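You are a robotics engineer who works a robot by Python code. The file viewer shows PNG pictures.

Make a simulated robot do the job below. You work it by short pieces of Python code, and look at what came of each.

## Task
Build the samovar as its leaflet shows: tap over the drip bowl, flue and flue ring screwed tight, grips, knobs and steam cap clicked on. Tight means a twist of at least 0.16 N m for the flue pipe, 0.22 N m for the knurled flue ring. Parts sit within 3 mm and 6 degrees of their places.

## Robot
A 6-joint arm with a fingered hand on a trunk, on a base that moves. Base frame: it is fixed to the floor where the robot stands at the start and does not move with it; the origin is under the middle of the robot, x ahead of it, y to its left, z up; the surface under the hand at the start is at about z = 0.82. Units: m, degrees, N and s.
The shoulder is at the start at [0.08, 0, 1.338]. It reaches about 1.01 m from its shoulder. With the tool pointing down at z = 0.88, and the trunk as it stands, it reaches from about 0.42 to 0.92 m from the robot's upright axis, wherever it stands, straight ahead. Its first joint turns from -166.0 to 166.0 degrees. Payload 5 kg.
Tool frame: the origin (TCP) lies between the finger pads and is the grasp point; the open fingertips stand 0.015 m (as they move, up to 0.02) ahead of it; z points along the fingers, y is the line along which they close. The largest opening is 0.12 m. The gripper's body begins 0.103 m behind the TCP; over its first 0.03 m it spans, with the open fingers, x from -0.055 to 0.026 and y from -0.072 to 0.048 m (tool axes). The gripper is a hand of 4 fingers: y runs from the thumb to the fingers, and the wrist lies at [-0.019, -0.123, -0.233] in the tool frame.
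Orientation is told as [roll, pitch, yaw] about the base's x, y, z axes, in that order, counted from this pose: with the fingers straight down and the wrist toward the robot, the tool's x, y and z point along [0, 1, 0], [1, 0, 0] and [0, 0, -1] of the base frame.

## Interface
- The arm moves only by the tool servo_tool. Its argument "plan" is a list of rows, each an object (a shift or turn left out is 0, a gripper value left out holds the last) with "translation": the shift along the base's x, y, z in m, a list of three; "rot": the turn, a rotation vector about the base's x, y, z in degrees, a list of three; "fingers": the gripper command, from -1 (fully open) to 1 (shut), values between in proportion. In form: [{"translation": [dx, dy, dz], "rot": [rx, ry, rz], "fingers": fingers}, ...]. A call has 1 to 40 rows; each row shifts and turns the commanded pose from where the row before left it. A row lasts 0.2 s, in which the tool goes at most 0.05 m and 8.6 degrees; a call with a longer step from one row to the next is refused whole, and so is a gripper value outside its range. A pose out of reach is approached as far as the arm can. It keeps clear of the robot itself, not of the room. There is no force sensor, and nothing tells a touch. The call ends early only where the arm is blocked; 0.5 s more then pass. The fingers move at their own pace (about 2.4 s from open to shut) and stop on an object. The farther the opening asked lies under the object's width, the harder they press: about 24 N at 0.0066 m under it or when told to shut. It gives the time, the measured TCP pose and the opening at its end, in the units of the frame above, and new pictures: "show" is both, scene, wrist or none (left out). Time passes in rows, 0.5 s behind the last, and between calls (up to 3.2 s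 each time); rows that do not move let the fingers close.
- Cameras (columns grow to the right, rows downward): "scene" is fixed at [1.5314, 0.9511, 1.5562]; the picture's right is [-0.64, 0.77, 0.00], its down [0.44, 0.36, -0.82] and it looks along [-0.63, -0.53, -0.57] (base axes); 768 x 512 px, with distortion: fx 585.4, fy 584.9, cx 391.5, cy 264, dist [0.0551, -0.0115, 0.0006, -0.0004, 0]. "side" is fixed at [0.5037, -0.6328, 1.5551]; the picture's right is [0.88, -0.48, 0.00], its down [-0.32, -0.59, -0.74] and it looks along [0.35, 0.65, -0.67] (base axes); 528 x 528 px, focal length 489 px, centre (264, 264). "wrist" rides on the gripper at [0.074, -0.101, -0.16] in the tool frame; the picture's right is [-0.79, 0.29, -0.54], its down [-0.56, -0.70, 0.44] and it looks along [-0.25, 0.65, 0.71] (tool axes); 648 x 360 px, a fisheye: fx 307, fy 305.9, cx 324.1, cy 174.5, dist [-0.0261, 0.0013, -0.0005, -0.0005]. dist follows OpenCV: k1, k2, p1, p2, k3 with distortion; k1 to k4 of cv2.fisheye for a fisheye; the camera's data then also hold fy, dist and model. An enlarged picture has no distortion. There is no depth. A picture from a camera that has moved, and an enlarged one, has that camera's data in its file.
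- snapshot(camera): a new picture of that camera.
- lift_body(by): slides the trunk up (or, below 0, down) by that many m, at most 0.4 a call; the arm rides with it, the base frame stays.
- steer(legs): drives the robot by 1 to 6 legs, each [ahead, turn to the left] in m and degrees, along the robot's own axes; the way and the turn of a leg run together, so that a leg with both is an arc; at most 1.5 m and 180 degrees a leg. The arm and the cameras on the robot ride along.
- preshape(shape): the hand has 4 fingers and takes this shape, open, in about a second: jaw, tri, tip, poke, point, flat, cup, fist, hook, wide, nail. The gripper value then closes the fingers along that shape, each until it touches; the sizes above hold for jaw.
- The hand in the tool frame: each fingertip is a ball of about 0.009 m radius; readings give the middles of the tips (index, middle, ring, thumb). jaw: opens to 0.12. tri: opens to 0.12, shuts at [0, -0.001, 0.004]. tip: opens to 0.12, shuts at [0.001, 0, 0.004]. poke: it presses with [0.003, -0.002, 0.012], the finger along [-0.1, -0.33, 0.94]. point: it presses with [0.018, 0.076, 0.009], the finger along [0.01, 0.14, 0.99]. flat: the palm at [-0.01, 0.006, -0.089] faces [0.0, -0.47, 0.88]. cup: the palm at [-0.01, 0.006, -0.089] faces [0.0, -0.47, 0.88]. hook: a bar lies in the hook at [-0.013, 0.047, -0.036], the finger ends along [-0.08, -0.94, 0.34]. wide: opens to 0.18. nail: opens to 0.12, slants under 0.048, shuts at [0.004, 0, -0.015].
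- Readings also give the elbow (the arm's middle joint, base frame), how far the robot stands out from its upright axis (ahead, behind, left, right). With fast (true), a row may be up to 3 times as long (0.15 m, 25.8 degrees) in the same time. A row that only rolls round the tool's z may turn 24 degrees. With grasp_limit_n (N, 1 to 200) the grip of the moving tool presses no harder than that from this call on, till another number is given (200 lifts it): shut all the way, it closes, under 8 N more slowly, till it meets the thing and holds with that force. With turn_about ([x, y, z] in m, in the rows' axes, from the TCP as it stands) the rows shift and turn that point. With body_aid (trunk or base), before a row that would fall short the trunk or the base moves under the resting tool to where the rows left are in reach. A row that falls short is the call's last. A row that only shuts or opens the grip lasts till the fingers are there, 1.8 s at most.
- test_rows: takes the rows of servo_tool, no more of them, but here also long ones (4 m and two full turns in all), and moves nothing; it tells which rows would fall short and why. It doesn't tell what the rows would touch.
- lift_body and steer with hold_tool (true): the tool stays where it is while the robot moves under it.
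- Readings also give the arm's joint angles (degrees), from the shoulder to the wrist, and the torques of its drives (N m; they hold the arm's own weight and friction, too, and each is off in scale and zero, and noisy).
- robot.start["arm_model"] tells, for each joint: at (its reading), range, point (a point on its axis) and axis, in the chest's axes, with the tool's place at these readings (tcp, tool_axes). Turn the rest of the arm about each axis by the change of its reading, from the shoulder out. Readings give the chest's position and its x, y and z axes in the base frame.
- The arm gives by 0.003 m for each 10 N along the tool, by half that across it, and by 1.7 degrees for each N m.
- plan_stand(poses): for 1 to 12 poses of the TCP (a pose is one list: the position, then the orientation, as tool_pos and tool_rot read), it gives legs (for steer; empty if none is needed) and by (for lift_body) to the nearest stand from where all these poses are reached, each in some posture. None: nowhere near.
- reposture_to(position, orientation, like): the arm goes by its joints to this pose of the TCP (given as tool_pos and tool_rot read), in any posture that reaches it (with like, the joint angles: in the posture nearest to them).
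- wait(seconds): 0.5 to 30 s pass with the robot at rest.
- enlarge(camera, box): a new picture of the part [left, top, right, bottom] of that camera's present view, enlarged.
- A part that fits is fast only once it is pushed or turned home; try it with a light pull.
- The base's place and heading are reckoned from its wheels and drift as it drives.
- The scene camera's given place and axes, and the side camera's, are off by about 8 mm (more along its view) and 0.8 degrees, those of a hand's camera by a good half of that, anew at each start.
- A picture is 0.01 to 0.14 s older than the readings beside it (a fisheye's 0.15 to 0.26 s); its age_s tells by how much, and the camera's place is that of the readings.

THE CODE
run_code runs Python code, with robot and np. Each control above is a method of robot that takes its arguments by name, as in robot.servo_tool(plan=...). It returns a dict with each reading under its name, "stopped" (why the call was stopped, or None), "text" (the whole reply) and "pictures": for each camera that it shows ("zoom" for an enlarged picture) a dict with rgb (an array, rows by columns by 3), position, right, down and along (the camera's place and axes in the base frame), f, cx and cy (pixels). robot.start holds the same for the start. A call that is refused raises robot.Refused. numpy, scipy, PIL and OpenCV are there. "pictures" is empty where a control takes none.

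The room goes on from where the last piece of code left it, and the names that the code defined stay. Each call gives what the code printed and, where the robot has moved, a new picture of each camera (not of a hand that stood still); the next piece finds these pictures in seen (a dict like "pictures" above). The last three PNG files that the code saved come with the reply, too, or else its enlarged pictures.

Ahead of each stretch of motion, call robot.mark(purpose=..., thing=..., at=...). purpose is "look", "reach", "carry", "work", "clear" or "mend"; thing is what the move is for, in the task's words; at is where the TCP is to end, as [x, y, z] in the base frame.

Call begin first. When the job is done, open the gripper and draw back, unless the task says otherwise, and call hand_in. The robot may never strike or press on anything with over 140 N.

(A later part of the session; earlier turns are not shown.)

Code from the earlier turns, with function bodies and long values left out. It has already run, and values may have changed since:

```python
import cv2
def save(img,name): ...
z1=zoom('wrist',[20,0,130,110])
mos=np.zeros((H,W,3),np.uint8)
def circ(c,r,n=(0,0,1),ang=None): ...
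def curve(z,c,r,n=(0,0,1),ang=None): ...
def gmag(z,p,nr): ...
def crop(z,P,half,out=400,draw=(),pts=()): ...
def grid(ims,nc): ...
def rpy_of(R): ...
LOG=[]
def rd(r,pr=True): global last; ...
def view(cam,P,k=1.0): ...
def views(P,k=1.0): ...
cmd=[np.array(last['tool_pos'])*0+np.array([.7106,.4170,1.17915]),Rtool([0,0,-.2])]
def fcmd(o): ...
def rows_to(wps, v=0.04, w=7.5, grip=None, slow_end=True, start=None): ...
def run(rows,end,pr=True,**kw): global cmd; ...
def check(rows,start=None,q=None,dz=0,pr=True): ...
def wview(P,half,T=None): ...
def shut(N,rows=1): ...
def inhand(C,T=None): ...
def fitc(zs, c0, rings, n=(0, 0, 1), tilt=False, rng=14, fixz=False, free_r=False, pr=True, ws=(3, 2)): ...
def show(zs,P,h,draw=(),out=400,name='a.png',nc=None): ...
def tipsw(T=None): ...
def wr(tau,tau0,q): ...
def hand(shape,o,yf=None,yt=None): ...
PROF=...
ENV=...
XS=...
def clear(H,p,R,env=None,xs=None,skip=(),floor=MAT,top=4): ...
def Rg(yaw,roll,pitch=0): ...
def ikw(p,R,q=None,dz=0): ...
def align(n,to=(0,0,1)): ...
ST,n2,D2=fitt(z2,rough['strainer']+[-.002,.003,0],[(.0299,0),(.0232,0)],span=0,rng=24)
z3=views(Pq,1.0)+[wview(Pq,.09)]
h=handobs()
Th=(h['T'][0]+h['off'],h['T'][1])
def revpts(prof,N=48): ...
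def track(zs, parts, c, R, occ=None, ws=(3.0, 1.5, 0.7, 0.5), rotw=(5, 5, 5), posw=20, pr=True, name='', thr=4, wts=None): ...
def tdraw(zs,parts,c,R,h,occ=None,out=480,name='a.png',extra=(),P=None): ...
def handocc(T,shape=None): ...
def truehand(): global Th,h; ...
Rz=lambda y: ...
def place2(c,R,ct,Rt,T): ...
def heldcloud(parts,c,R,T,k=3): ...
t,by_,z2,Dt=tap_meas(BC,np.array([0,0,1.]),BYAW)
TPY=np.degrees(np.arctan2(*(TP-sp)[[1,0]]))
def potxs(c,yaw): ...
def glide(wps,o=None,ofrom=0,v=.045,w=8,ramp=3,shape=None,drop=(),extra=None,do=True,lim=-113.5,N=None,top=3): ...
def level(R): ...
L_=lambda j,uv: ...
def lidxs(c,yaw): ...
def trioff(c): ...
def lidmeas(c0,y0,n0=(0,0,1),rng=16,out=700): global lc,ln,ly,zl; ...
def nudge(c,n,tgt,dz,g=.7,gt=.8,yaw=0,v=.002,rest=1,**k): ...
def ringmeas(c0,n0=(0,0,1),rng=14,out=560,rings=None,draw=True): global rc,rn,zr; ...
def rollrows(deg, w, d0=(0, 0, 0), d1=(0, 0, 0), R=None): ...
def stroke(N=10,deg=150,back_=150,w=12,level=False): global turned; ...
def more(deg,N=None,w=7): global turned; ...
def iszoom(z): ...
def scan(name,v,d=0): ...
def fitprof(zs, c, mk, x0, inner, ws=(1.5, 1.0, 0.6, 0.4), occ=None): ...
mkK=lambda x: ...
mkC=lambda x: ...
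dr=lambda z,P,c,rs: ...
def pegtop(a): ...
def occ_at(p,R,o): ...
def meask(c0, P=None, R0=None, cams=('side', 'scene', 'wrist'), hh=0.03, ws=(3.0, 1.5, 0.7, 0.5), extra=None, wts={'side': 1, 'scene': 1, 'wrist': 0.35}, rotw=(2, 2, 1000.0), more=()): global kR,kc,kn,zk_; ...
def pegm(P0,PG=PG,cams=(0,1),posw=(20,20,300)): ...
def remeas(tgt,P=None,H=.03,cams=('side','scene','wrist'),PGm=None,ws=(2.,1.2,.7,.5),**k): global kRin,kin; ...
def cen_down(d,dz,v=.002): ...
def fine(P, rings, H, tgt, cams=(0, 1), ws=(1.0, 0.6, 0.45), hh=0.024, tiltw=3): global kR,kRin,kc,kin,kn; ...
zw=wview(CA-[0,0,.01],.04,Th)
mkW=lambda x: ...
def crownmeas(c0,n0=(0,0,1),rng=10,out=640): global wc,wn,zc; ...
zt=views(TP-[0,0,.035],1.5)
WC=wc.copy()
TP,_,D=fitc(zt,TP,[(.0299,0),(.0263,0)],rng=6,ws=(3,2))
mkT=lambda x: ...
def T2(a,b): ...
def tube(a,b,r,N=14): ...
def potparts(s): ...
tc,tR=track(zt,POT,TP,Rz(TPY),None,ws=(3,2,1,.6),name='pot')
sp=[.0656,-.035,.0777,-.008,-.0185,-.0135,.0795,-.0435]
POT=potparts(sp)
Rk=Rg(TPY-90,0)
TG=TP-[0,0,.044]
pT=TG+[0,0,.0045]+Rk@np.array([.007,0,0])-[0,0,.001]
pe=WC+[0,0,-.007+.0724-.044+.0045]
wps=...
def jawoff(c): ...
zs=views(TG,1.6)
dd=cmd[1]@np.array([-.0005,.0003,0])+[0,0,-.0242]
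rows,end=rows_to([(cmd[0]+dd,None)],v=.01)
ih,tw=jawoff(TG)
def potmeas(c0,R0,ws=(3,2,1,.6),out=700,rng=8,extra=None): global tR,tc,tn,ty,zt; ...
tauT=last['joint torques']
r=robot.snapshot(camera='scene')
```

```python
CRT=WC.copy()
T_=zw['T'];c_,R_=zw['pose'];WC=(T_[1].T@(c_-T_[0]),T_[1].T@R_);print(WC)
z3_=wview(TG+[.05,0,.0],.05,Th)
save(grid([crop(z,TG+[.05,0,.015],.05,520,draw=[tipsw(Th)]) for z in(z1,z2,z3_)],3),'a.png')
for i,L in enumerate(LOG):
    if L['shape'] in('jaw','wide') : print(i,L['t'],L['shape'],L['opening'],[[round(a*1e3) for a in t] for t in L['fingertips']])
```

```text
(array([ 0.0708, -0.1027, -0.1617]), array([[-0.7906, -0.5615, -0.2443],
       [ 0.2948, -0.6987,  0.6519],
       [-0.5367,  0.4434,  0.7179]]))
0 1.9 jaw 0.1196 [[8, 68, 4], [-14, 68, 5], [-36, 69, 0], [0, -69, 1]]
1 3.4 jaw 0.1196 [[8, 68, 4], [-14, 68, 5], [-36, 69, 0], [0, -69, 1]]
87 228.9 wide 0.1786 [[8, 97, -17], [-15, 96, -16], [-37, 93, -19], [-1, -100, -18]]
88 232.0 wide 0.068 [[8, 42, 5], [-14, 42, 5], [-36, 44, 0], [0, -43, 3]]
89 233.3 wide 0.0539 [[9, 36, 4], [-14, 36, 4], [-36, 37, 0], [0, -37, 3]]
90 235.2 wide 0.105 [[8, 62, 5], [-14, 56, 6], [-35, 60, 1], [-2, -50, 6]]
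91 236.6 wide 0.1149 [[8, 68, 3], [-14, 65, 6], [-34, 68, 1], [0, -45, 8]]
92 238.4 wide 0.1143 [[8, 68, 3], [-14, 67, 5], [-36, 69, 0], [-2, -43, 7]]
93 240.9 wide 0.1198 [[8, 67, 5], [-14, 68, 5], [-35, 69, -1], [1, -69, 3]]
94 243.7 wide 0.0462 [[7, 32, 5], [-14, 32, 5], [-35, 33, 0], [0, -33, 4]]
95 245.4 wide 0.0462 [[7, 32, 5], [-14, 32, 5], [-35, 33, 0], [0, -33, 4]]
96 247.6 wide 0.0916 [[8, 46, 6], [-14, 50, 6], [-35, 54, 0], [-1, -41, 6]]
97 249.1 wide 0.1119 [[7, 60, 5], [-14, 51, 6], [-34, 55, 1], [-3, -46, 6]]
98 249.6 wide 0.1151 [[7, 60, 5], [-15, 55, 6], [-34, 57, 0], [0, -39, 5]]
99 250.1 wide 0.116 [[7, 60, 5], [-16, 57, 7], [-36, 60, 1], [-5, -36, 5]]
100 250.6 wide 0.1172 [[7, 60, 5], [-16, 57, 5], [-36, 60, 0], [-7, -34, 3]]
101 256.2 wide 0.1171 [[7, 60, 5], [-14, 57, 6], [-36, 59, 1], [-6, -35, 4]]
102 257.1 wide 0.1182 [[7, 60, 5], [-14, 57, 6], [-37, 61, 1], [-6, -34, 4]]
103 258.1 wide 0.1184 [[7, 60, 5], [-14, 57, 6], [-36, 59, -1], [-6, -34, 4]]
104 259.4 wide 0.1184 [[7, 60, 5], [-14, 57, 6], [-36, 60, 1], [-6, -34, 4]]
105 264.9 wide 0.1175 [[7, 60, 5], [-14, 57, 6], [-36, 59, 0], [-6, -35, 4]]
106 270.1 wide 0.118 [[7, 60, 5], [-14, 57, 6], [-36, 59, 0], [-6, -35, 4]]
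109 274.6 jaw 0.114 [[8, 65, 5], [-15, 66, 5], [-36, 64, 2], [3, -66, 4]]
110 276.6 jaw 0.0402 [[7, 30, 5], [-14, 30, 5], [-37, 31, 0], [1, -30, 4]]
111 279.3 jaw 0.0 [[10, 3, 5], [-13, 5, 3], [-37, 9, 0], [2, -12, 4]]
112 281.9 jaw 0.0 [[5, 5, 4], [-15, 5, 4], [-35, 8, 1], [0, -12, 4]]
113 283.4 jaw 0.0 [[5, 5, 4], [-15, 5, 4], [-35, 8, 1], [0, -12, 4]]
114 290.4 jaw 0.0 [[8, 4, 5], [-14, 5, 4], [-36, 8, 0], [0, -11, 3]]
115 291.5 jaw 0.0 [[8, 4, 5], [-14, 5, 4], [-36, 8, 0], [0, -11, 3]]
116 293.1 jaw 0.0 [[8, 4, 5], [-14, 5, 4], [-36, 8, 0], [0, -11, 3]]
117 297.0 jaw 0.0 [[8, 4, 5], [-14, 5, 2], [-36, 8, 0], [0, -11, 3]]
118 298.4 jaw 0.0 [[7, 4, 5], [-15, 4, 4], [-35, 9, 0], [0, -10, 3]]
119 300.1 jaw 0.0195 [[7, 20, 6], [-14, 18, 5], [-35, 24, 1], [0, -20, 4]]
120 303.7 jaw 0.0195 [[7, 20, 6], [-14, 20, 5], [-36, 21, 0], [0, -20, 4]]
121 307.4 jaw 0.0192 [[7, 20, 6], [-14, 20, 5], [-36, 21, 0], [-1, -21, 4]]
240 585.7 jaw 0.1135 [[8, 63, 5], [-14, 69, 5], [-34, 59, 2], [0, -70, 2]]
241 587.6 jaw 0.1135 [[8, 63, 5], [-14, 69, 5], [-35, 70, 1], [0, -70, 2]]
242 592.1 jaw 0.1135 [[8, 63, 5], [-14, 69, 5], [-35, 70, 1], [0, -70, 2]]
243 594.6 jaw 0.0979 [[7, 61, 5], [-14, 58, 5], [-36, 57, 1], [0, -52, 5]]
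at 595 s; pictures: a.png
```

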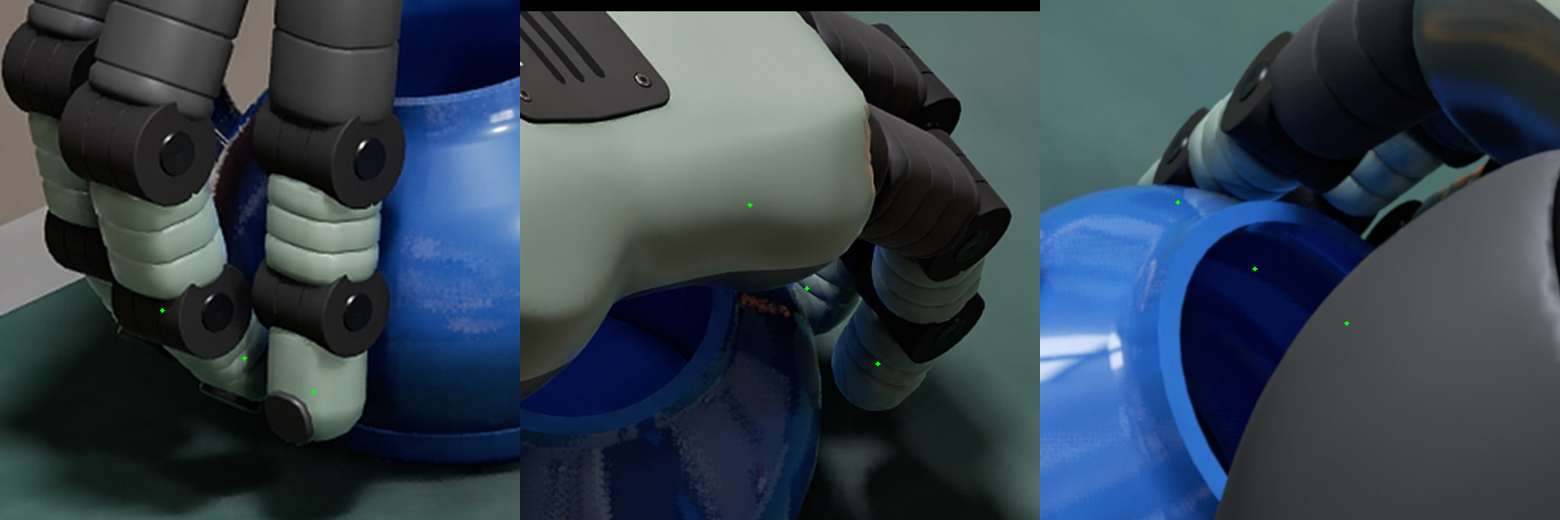

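```python
robot.mark(purpose='carry',thing='teapot',at=[float(x) for x in pe])
rows,end=rows_to([(cmd[0]+[0,0,.015],None)],v=.005)
run([{'fingers':1.0},{}]+rows+[{}],end,pr=False,grasp_limit_n=16)
potmeas(tc+[0,0,.015],tR);print(np.round(wr(last['joint torques'],tauT,last['joint angles'])[0],1))
```

```text
meas-cmd mm [ 0.5 -0.2  1.8] deg [ 0.1   0.01 -0.47] 
  pot [ 0.7067 -0.2919  0.9179] tilt [ 0.34 -0.88] yaw 98.84 inl [(187, 246), (129, 179)]
  in hand [ -7.8   3.4 -40.4] axis in hand [-0.8  0.2] yaw-hand 90.9 open 0.097 [[0.0079, 0.0579, 0.0075], [-0.0138, 0.0593, 0.0043], [-0.0362, 0.0564, -0.0009], [0.0, -0.0512, 0.0043]] tau [-0.21, 27.42, 0.73, 9.51, 1.44, 1.0, 0.01]
[-1.2 -1.2  2.4  0.1 -0.1  0.2]
at 596 s; pictures: scene, wrist, side, a.png
```

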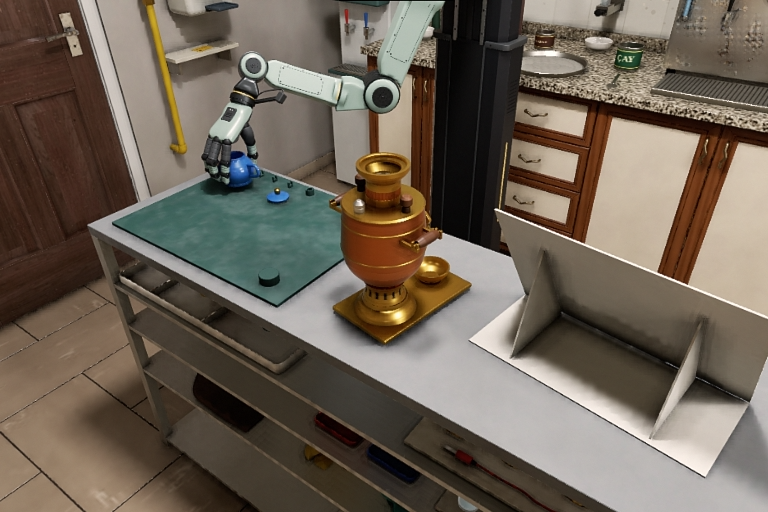

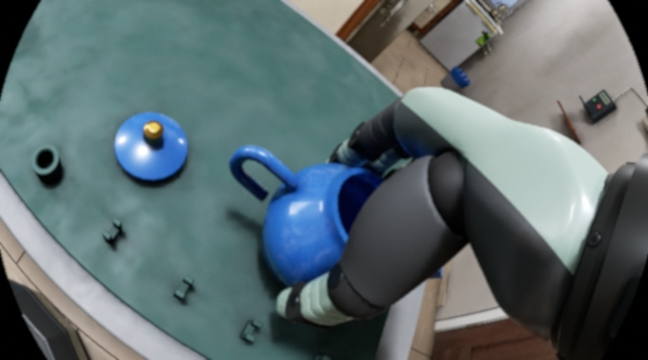

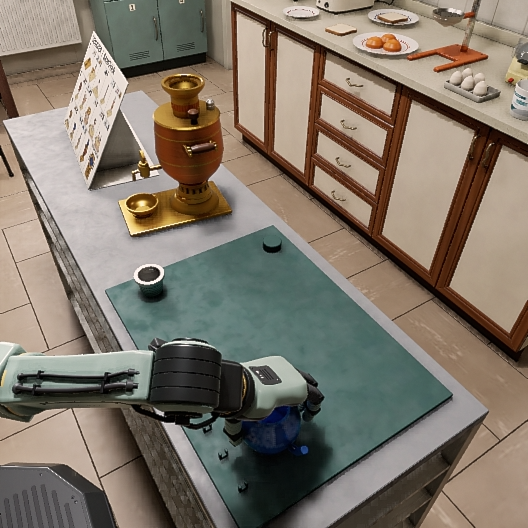

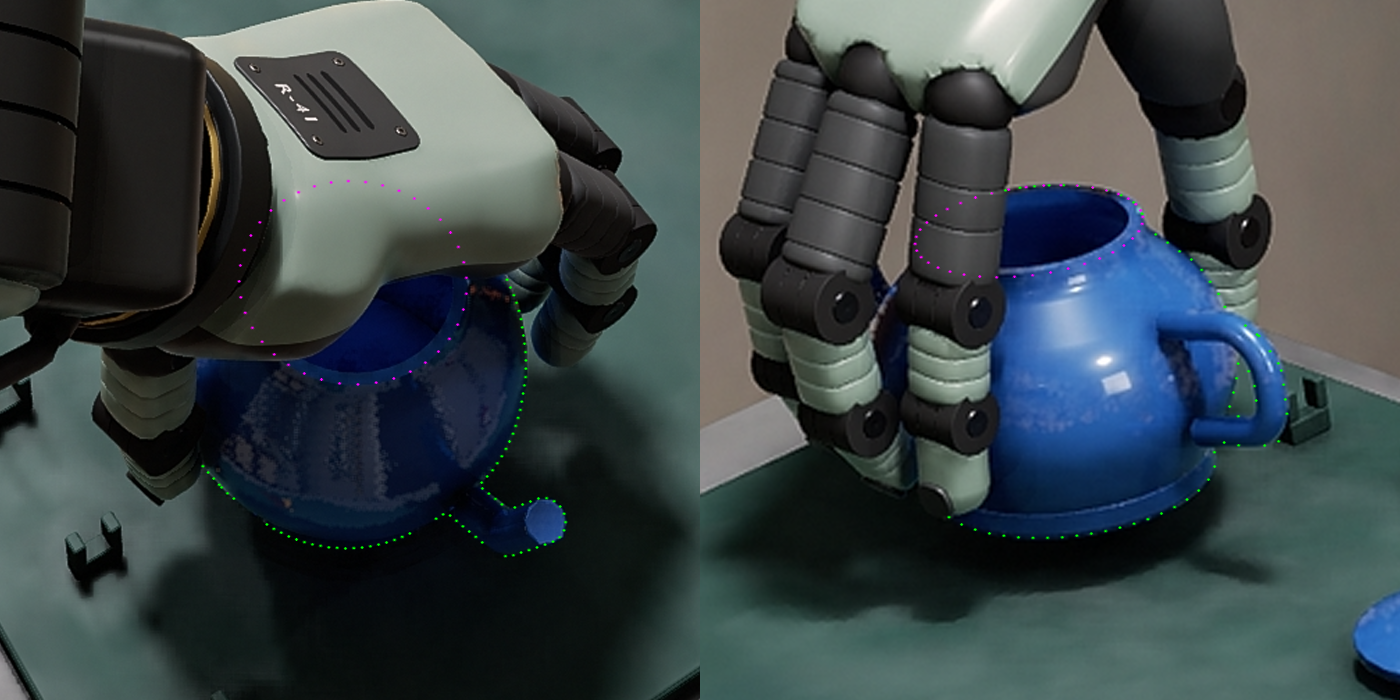

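```python
ENV.pop('teapot',None);XS.pop('pot',None);tin=inhand(tc,Th);tRin=Th[1].T@tR
held=heldcloud(POT,tc,tR,Th)
Rt=Rz(84.8);Rc_=Rz(ty)
p1,R1=place2(tc,Rc_,CRT+[0,.001,.007+.0724],Rt,(Th[0],cmd[1]));print(p1,rpy_of(R1))
wps=[(cmd[0]+[.003,.005,.05],cmd[1]),(np.array([.78,-.08,1.07]),Rg(2,0)),(np.array([.845,.18,1.195]),Rg(-4,0)),(p1+[0,-.02,.018],R1),(p1,R1)]
rows,end=glide(wps,v=.03,ramp=6,extra=held,do=False,top=5);Q=check(rows,pr=False);print(Q[:,5].round(),Q[:,3].round())
```

```text
[0.8524 0.3655 1.1785] [ 0.      0.     -5.6724]
33 rows; qmin [ -35.   18.   78.  -24. -113.  -45.] qmax [ 40.  55. 115.  27. -85.  29.] step 4.0 err 0.0 OK
 sweep [(6.5, 'crownT', 'held', 32), (15.2, 'floor', 'held', 0), (21.5, 'hold1', 'thT', 0), (37.3, 'flue', 'held', 32), (47.0, 'ring', 'held', 32)]
[ -85.  -86.  -89.  -91.  -93.  -94.  -96.  -97.  -99. -101. -103. -104. -106. -107. -109. -110. -111. -111. -112. -113. -113. -113. -112. -111. -110. -109.
 -108. -106. -105. -104. -103. -103. -102.] [ 93.  94.  96.  99. 102. 105. 108. 110. 112. 113. 114. 115. 115. 115. 115. 114. 113. 112. 110. 108. 106. 103. 100.  97.  94.  91.  87.  84.  81.  80.  79.
  78.  78.]
at 596 s; pictures: none, as the robot has not moved
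```

```python
wps=[(cmd[0]+[.003,.005,.05],cmd[1]),(np.array([.82,-.08,1.055]),Rg(2,0)),(np.array([.885,.19,1.19]),Rg(-4,0)),(p1+[.004,-.02,.018],R1),(p1,R1)]
rows,end=glide(wps,v=.03,ramp=6,extra=held,do=False,top=5);Q=check(rows,pr=False);assert Q[:,5].min()>-111
glide(wps,v=.03,ramp=6,extra=held)
CO=np.array([np.r_[CRT[:2]+.0425*np.array([np.cos(a),np.sin(a)]),CRT[2]-.0035,.0036] for a in np.arange(0,6.28,.08)])
truehand();potmeas(Th[0]+Th[1]@tin,Th[1]@tRin,extra=CO);print('base - crown top',np.round((tc-tn*.0724-CRT)*1e3,1))
```

```text
33 rows; qmin [ -35.   18.   78.  -24. -107.  -45.] qmax [ 40.  56. 107.  27. -85.  29.] step 4.0 err 0.0 OK
 sweep [(6.5, 'crownT', 'held', 32), (15.2, 'floor', 'held', 0), (21.5, 'hold1', 'thT', 0), (37.3, 'flue', 'held', 32), (47.0, 'ring', 'held', 32)]
33 rows; qmin [ -35.   18.   78.  -24. -107.  -45.] qmax [ 40.  56. 107.  27. -85.  29.] step 4.0 err 0.0 OK
 sweep [(6.5, 'crownT', 'held', 32), (15.2, 'floor', 'held', 0), (21.5, 'hold1', 'thT', 0)]
 meas-cmd mm [-0.3  0.2  2.4] deg [ 0.08 -0.21 -0.13] 
 open 0.0967 [[0.0078, 0.0589, 0.007], [-0.0138, 0.0593, 0.0043], [-0.0362, 0.0564, -0.0009], [0.0, -0.0512, 0.0043]]
  pot [0.8539 0.3556 1.2201] tilt [ 0.58 -1.59] yaw 86.9 inl [(115, 242), (229, 297)]
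  in hand [ -9.9   3.  -39.4] axis in hand [-1.4  0.9] yaw-hand 92.7 open 0.0967 [[0.0078, 0.0589, 0.007], [-0.0138, 0.0593, 0.0043], [-0.0362, 0.0564, -0.0009], [0.0, -0.0512, 0.0043]] tau [-0.22, 42.12, 0.49, 8.67, -0.82, 1.28, 0.07]
base - crown top [-1.8  1.2  8.3]
at 603 s; pictures: scene, wrist, side, a.png
```

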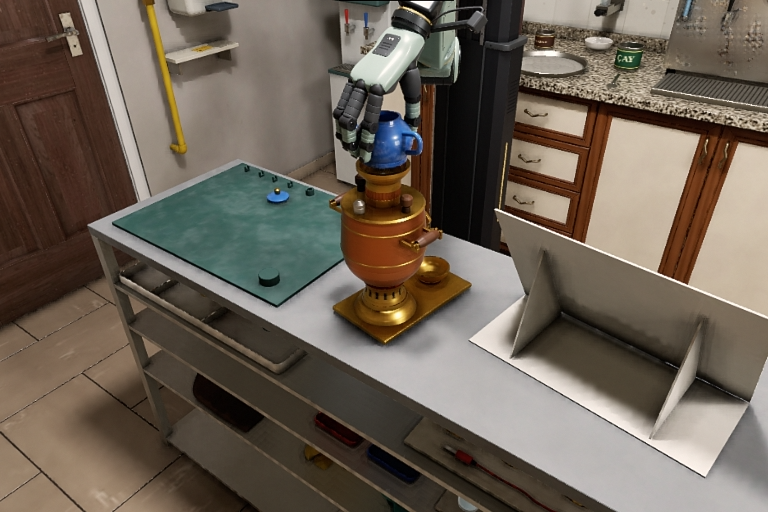

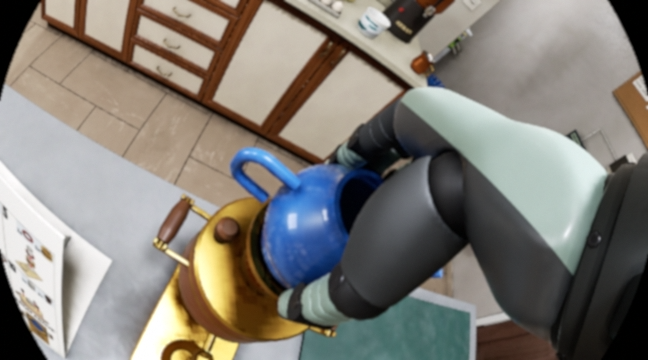

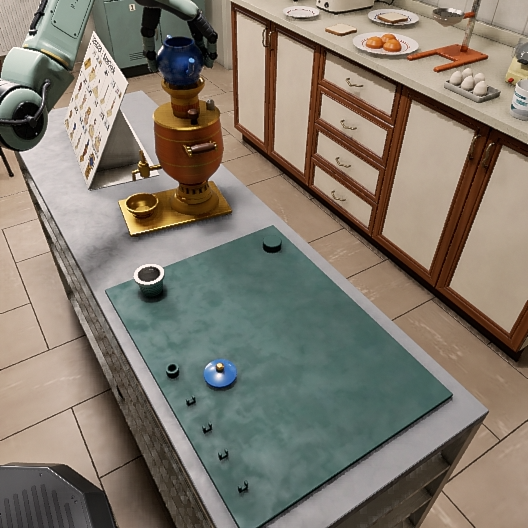

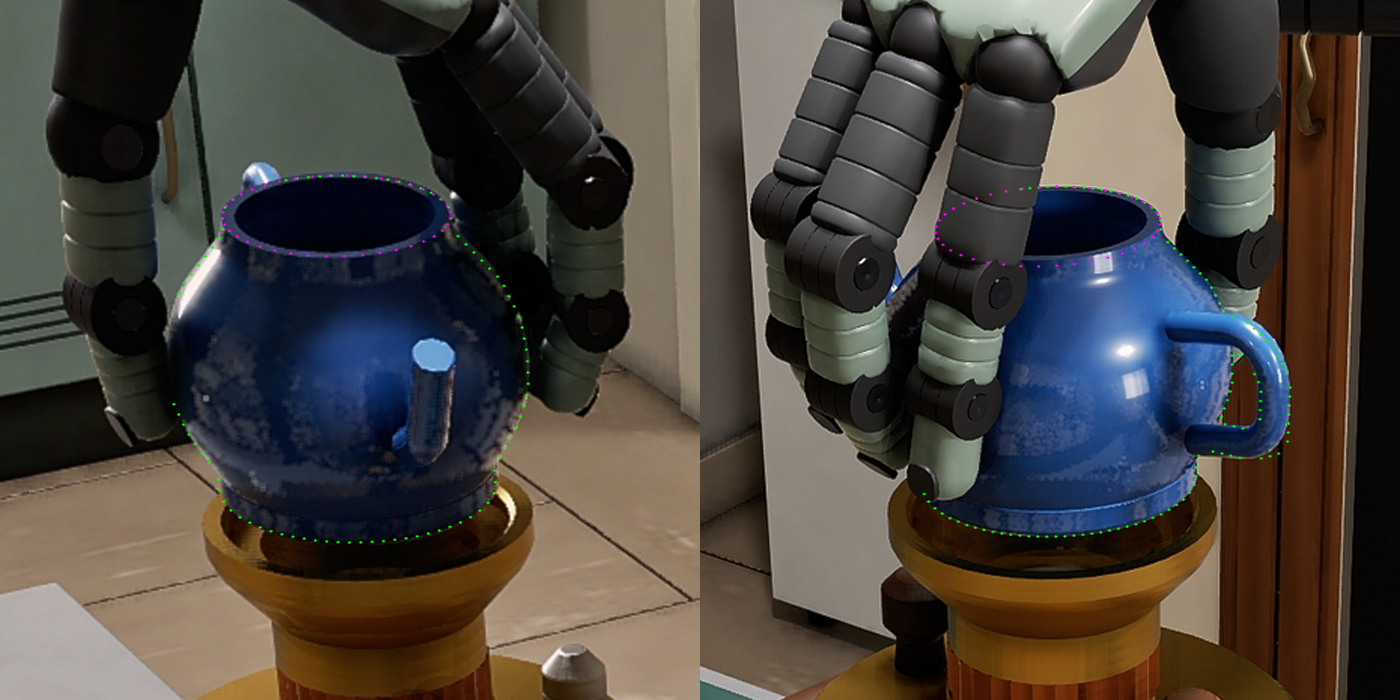

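```python
TRG=[(.0299,0),(.0263,0),(.038,-.0724,'near'),(.038,-.0662,'near')]
def potfine(c0,n0,y0,rng=4,rings=TRG):
    global tc,tn,tR,ty,zt
    zt=views(c0-[0,0,.035],1.25);tc,tn,D=fitc(zt,c0,rings,n=n0,tilt=True,rng=rng,ws=(3,2));Rn=align(tn).T;best=[]
    ax=np.array([-(sp[2]-sp[0]),0,sp[3]-sp[1]]);ax/=np.linalg.norm(ax);z=zt[0]
    for y in np.arange(y0-7,y0+7,.1):
        R=Rn@Rz(y);p,nr=curve(z,tc+R@[-sp[2],0,sp[3]],.0052,R@ax,np.linspace(0,2*np.pi,40,endpoint=False))
        best.append(max((gmag(z,p+[0,k],nr).sum(),y,k) for k in np.arange(-3,3.1,.5)))
    ty=max(best)[1];tR=Rn@Rz(ty);print('  yaw by spout',round(ty,1),max(best)[2],'base - crown top',np.round((tc-tn*.0724-CRT)*1e3,1))
    show(zt,tc-[0,0,.04],.08,draw=[np.vstack(D),circ(tc+tR@[-sp[2],0,sp[3]],.0052,tR@ax)[::3],circ(CRT,.0408,np.array([0,0,1.]))[::3]],out=720)
potfine(tc,tn,85)
```

```text
fit [0.8532 0.355  1.2206] tilt deg [-0.67 -2.32] r [0.0299 0.0263 0.038  0.038 ] inl [236, 175]
  yaw by spout 86.1 0.0 base - crown top [-0.8  1.6  8.8]
at 603 s; pictures: a.png
```

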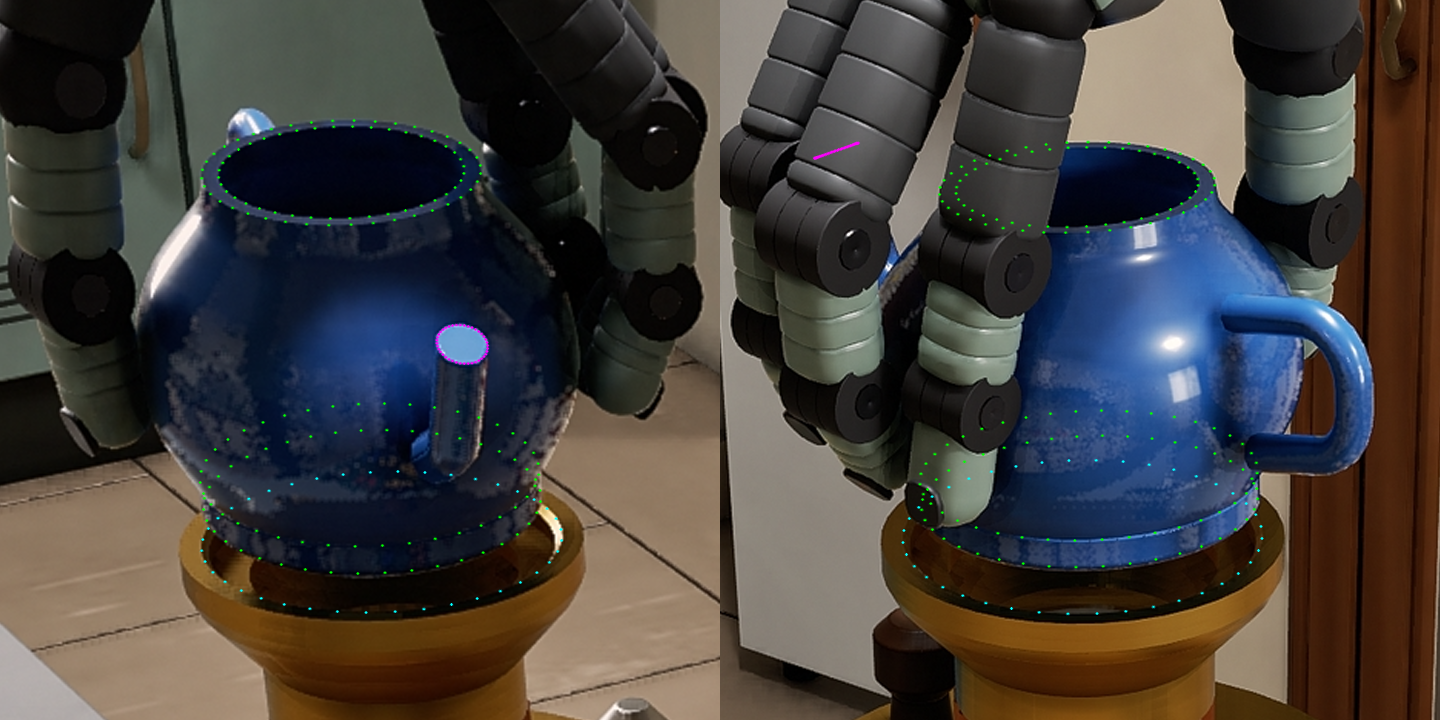

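```python
tin=inhand(tc,Th);tRin=Th[1].T@tR
nudge(tc-tn*.0724,tn,CRT,-.0075,g=.8,gt=.9,yaw=-1.2,v=.003)
truehand();potfine(Th[0]+Th[1]@tin,(Th[1]@tRin)[:,2],85);tau0=last['joint torques']
```

```text
meas-cmd mm [ 0.3 -0.5  0.1] deg [ 0.13 -0.11 -0.62] 
 fit [0.8545 0.3563 1.2116] tilt deg [ 0.05 -0.49] r [0.0299 0.0263 0.038  0.038 ] inl [258, 180]
  yaw by spout 84.1 0.0 base - crown top [-0.5  0.6 -0.2]
at 605 s; pictures: scene, wrist, side, a.png
```

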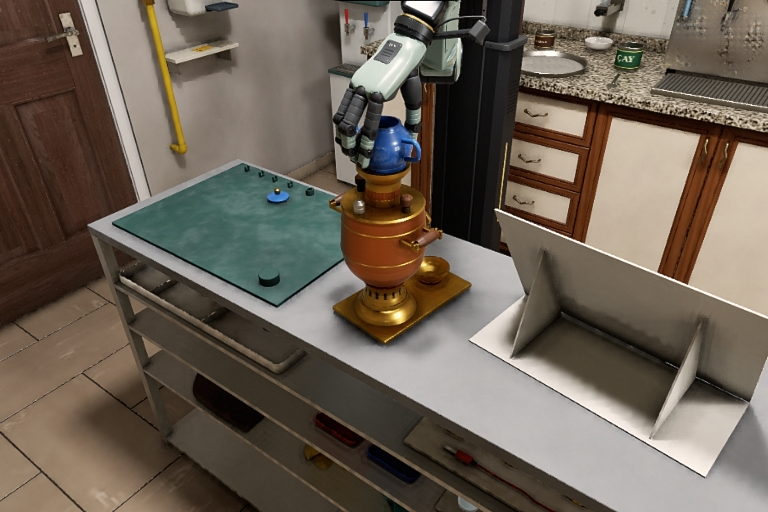

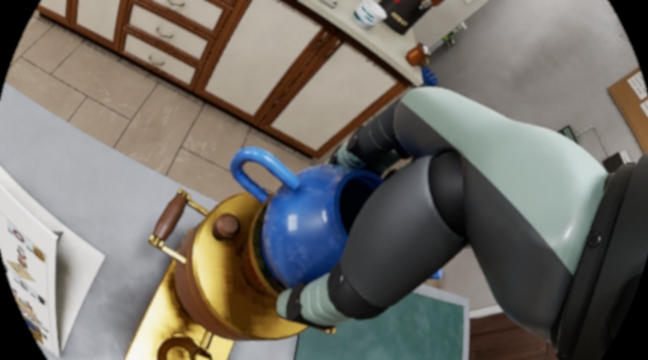

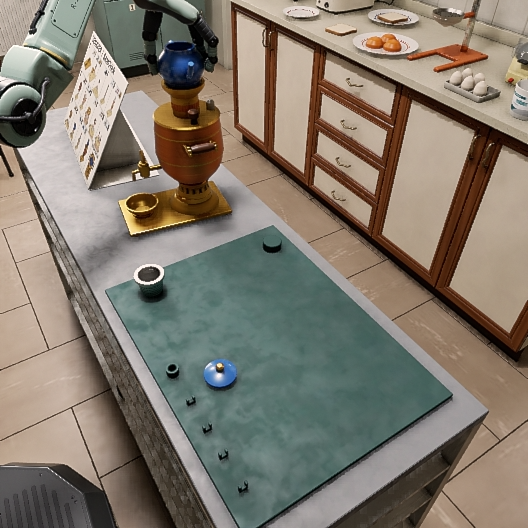

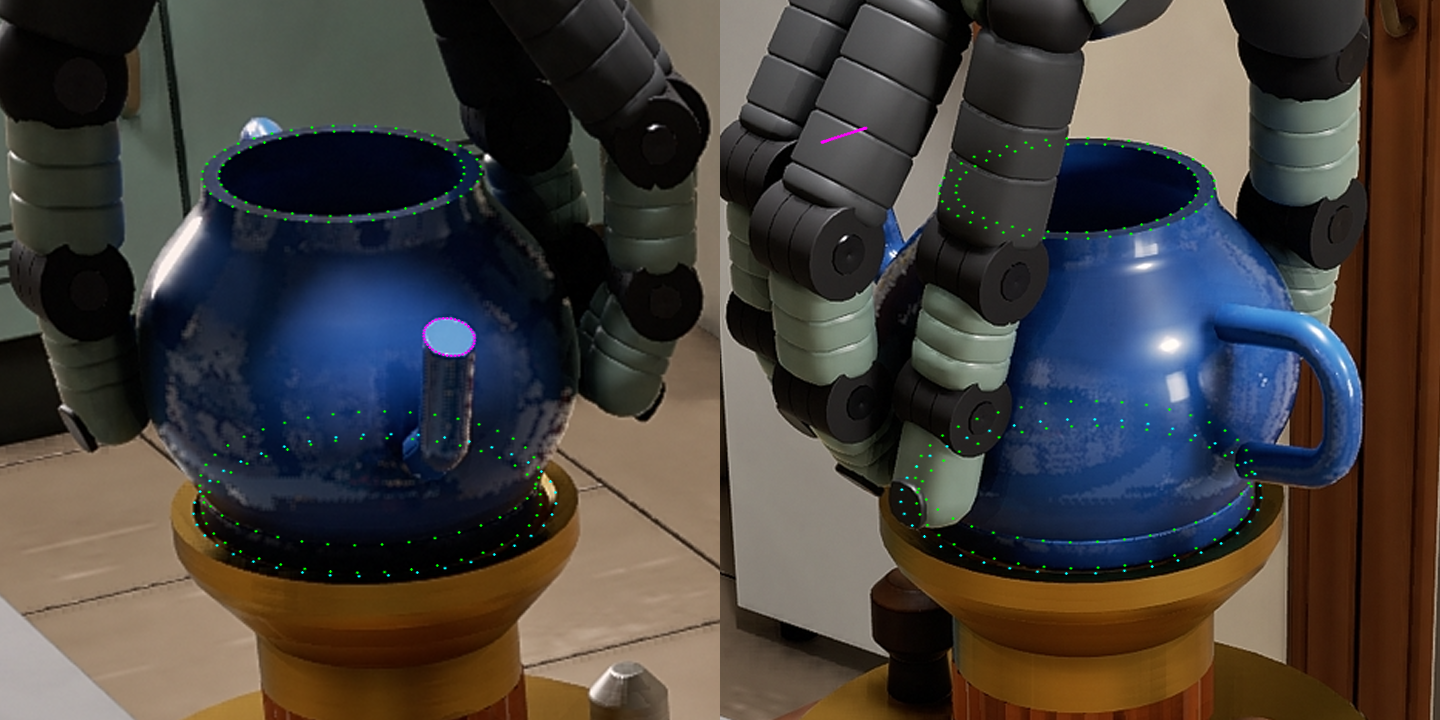

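```python
tin=inhand(tc,Th);tRin=Th[1].T@tR
rows,end=rows_to([(cmd[0]+[.0003,-.0004,-.002],None),(cmd[0]+[.0003,-.0004,-.0088],None)],v=.0025);run(rows+[{}],end,pr=False)
truehand();potfine(Th[0]+Th[1]@tin,(Th[1]@tRin)[:,2],85,rings=TRG[:2]+[(.038,-.0662,'near')]);print(np.round(wr(last['joint torques'],tau0,last['joint angles'])[0],1))
zst=views(ST-[0,0,.02],.7);show(zst,ST-[0,0,.02],.045,out=700,name='b.png')
```

```text
meas-cmd mm [-0.2 -0.9  3. ] deg [ 0.12 -0.21 -0.42] 
 fit [0.8554 0.3565 1.2064] tilt deg [-0.07  0.09] r [0.0299 0.0263 0.038 ] inl [237, 151]
  yaw by spout 84.1 0.0 base - crown top [ 0.6  0.  -5.5]
[-0.7 -0.6 -5.5 -0.1 -0.1  0.1]
at 606 s; pictures: scene, wrist, side, a.png, b.png
```

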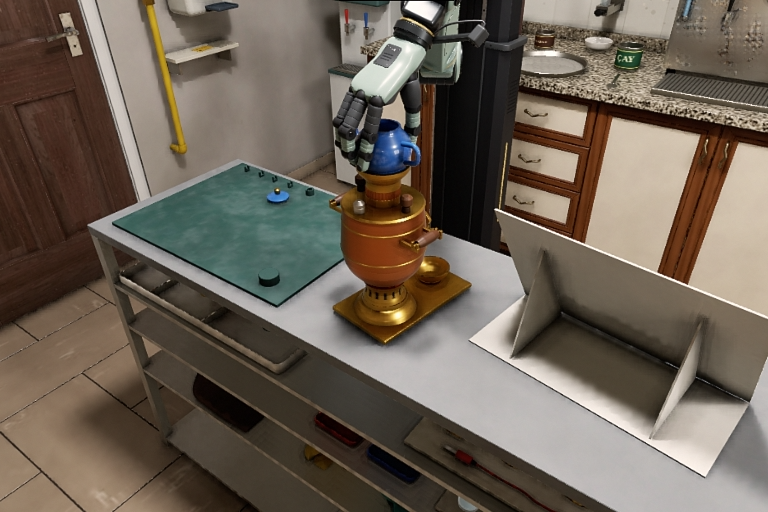

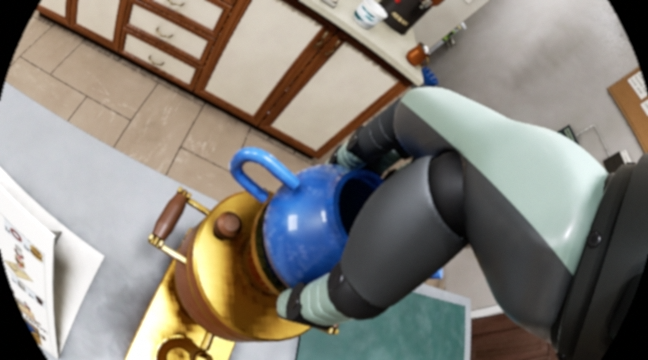

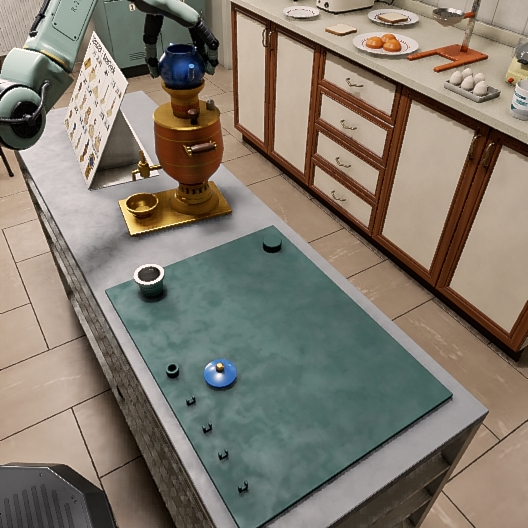

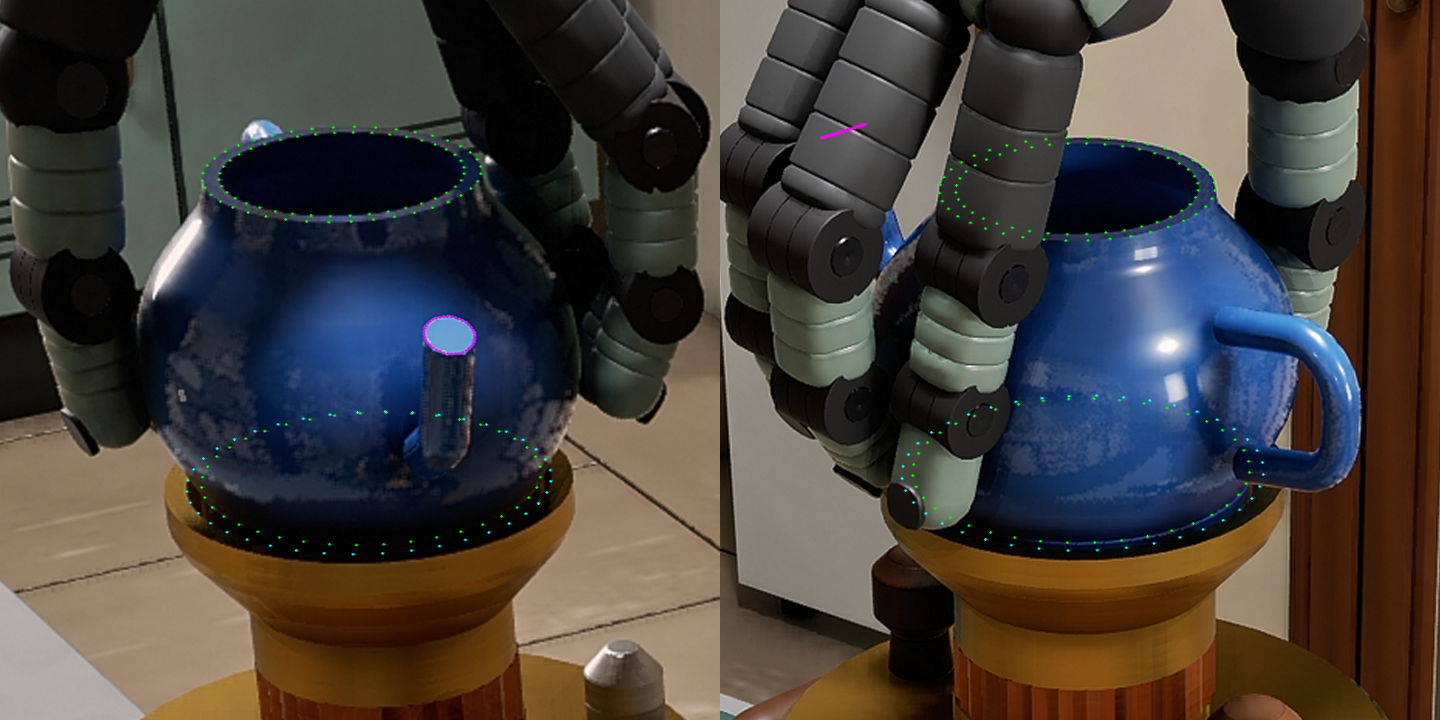

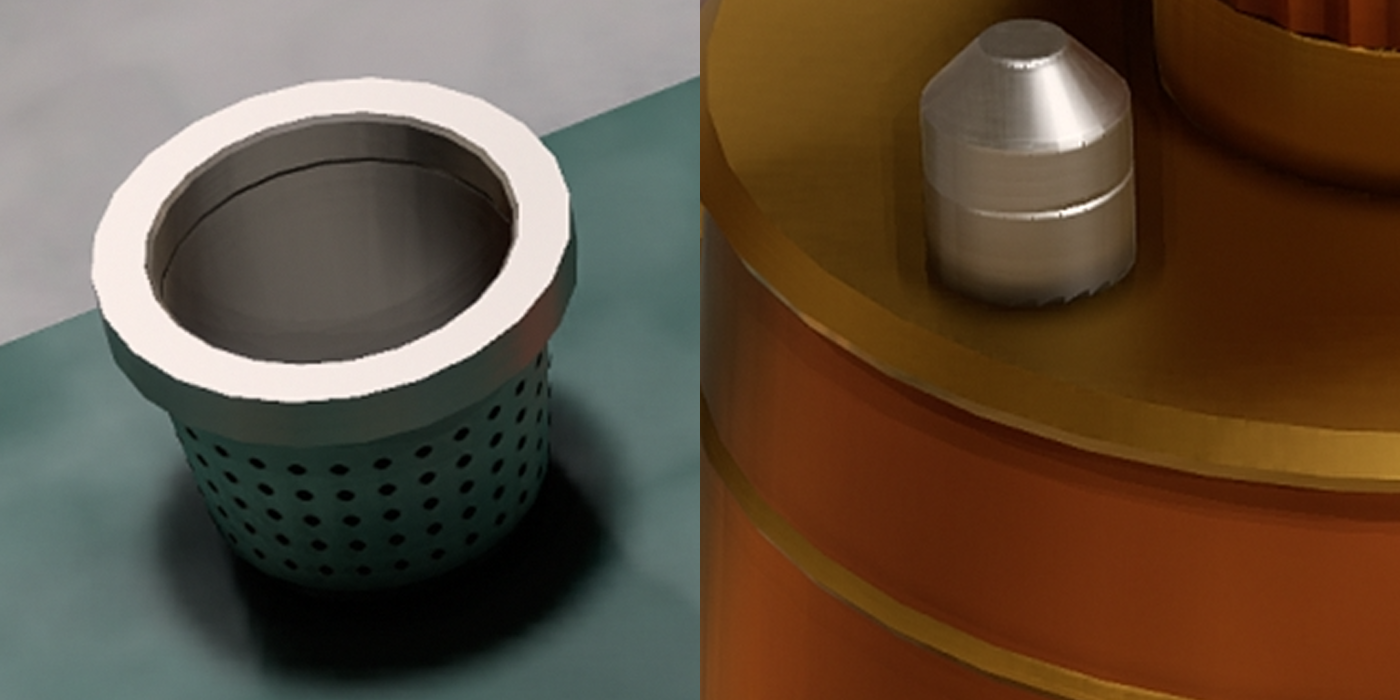

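```python
TT=tc.copy();TTY=ty;ENV['teapotT']=('teapot',TT-[0,0,.0724]);XS['pot']=potxs(TT,TTY)
ST2,_,D=fitc([zst[0]],ST,[(.0299,0),(.0232,0)],fixz=True,rng=6);print(ST2-ST)
mkS=lambda x:[[(x[0],0),(x[0],-x[1])],[(x[2],-x[1]),(x[3],-x[4])]]
STc,xs_=fitprof([zst[0]],ST2,mkS,np.array([.0299,.008,.025,.021,.046]),lambda x:[(x[0],0),(.0232,0)],ws=(2,1.2,.8,.5))
SP=[revpts(p) for p in mkS(xs_)]
TL0=np.array([.6887,-.1508,.858]);ztl=views(TL0-[0,0,.015],.7)
save(grid([crop(zst[0],ST-[0,0,.02],.045,620,draw=dr(zst[0],SP,STc,[(xs_[0],0)])),crop(z3[1],ST-[0,0,.02],.045,620,draw=dr(z3[1],SP,STc,[(xs_[0],0)]))]+[crop(z,TL0-[0,0,.015],.04,620) for z in ztl],2),'a.png')
save(cv2.resize(mos[1340:1950,1200:2360],None,fx=1.3,fy=1.3,interpolation=cv2.INTER_CUBIC),'m.png')
```

```text
fit [0.6544 0.1066 0.8752] tilt deg [0. 0.] r [0.0299 0.0232] inl [219]
[ 0.0005 -0.0002 -0.    ]
[0.6544 0.1065 0.8753] [29.84  7.87 26.23 21.83 41.97] 632 666
at 606 s; pictures: a.png, m.png
```

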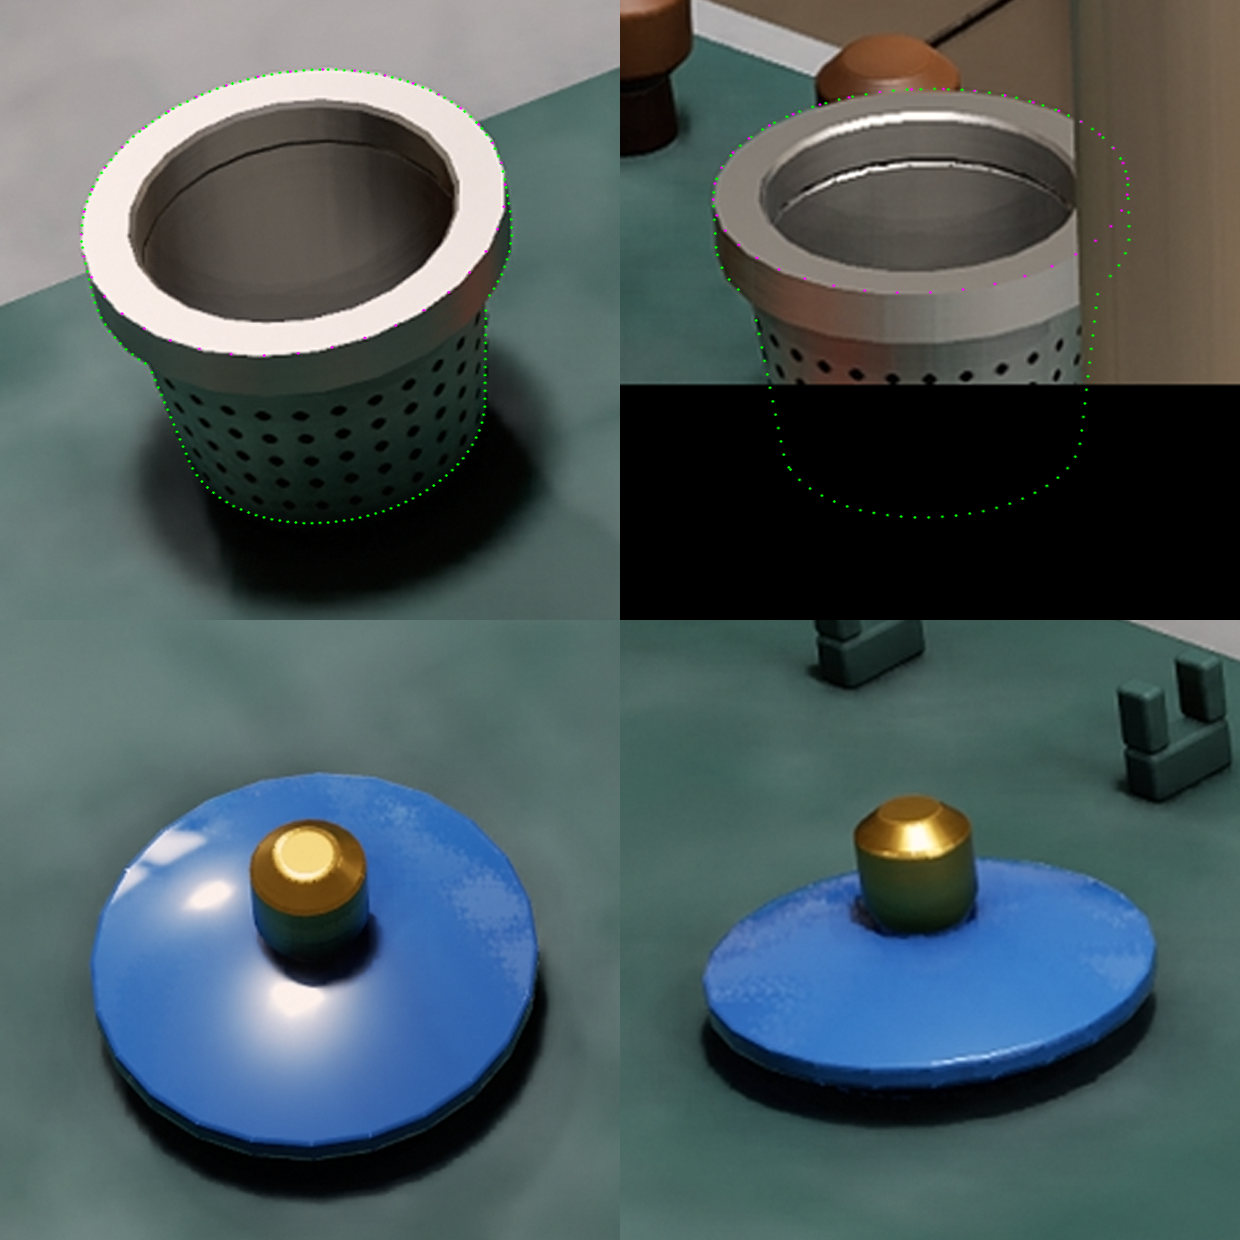

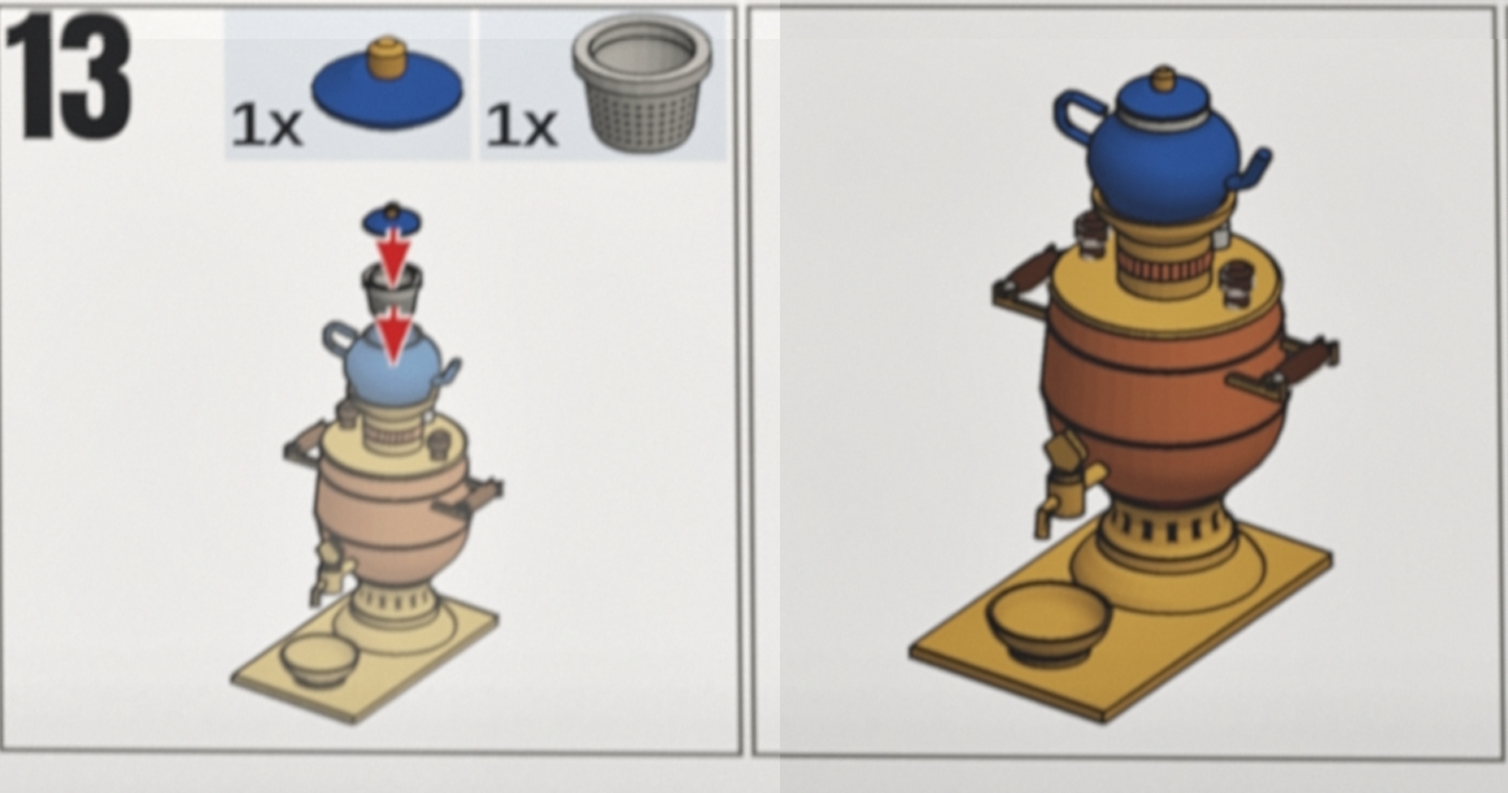

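```python
ST=STc.copy();xs_[2]=.0259;xs_[3]=.021;xs_[4]=.046;SP=[revpts(p) for p in mkS(xs_)]
PROF['strainer']=[(.021,0),(.026,.038),(.03,.038),(.03,.046)];ENV['strainer']=('strainer',ST-[0,0,.046])
Rk=Rg(-15,0);SG=ST-[0,0,.0042];pS=SG+[0,0,.0045]+Rk@np.array([.001,-.0008,0])-[0,0,.001]
wps=[(cmd[0]+[.002,0,.05],cmd[1]),(cmd[0]+[.008,-.04,.068],Rg(-5,0)),(np.array([.86,.24,1.20]),Rg(-5,0)),(np.array([.78,.15,1.06]),Rg(-8,0)),(pS+[.0,.0,.075],Rk)]
last_o=last['opening'];last['opening']=.112
rows,end=glide(wps,v=.036,ramp=4,do=False,top=5);Q=check(rows,pr=False);print(Q[:,5].round(),Q[:,3].round());last['opening']=last_o
print(clear(hand('tri',.078),pS,Rk))
for y in(-20,-10,0):print(y,ikw(TT+[0,0,.07],Rg(y,0))[0].round())
```

```text
20 rows; qmin [ -36.    2.   75.  -26. -109.   17.] qmax [-19.  59. 127. -16. -97.  30.] step 5.0 err 0.0 OK
 sweep [(2.5, 'teapotT', 'mid', 0), (18.3, 'crownT', 'midT', 0), (36.1, 'pot', 'th', 5), (53.8, 'flue', 'midT', 0), (60.1, 'capT', 'midT', 0)]
[-102. -103. -105. -107. -108. -109. -109. -109. -109. -108. -107. -105. -104. -103. -102. -100.  -99.  -97.  -97.  -97.] [ 75.  75.  76.  81.  85.  89.  93.  98. 102. 105. 109. 111. 115. 118. 121. 123. 125. 126. 127. 127.]
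[(9.2, 'strainer', 'midT'), (31.1, 'floor', 'idxT'), (171.3, 'kh', 'ring'), (176.6, 'forks', 'palm')]
-20 [ -36.   67.    0.   71.  -32. -111.   37.]
-10 [ -35.   65.    0.   75.  -27. -110.   29.]
0 [ -33.   64.    0.   78.  -20. -109.   21.]
at 606 s; pictures: none, as the robot has not moved
```

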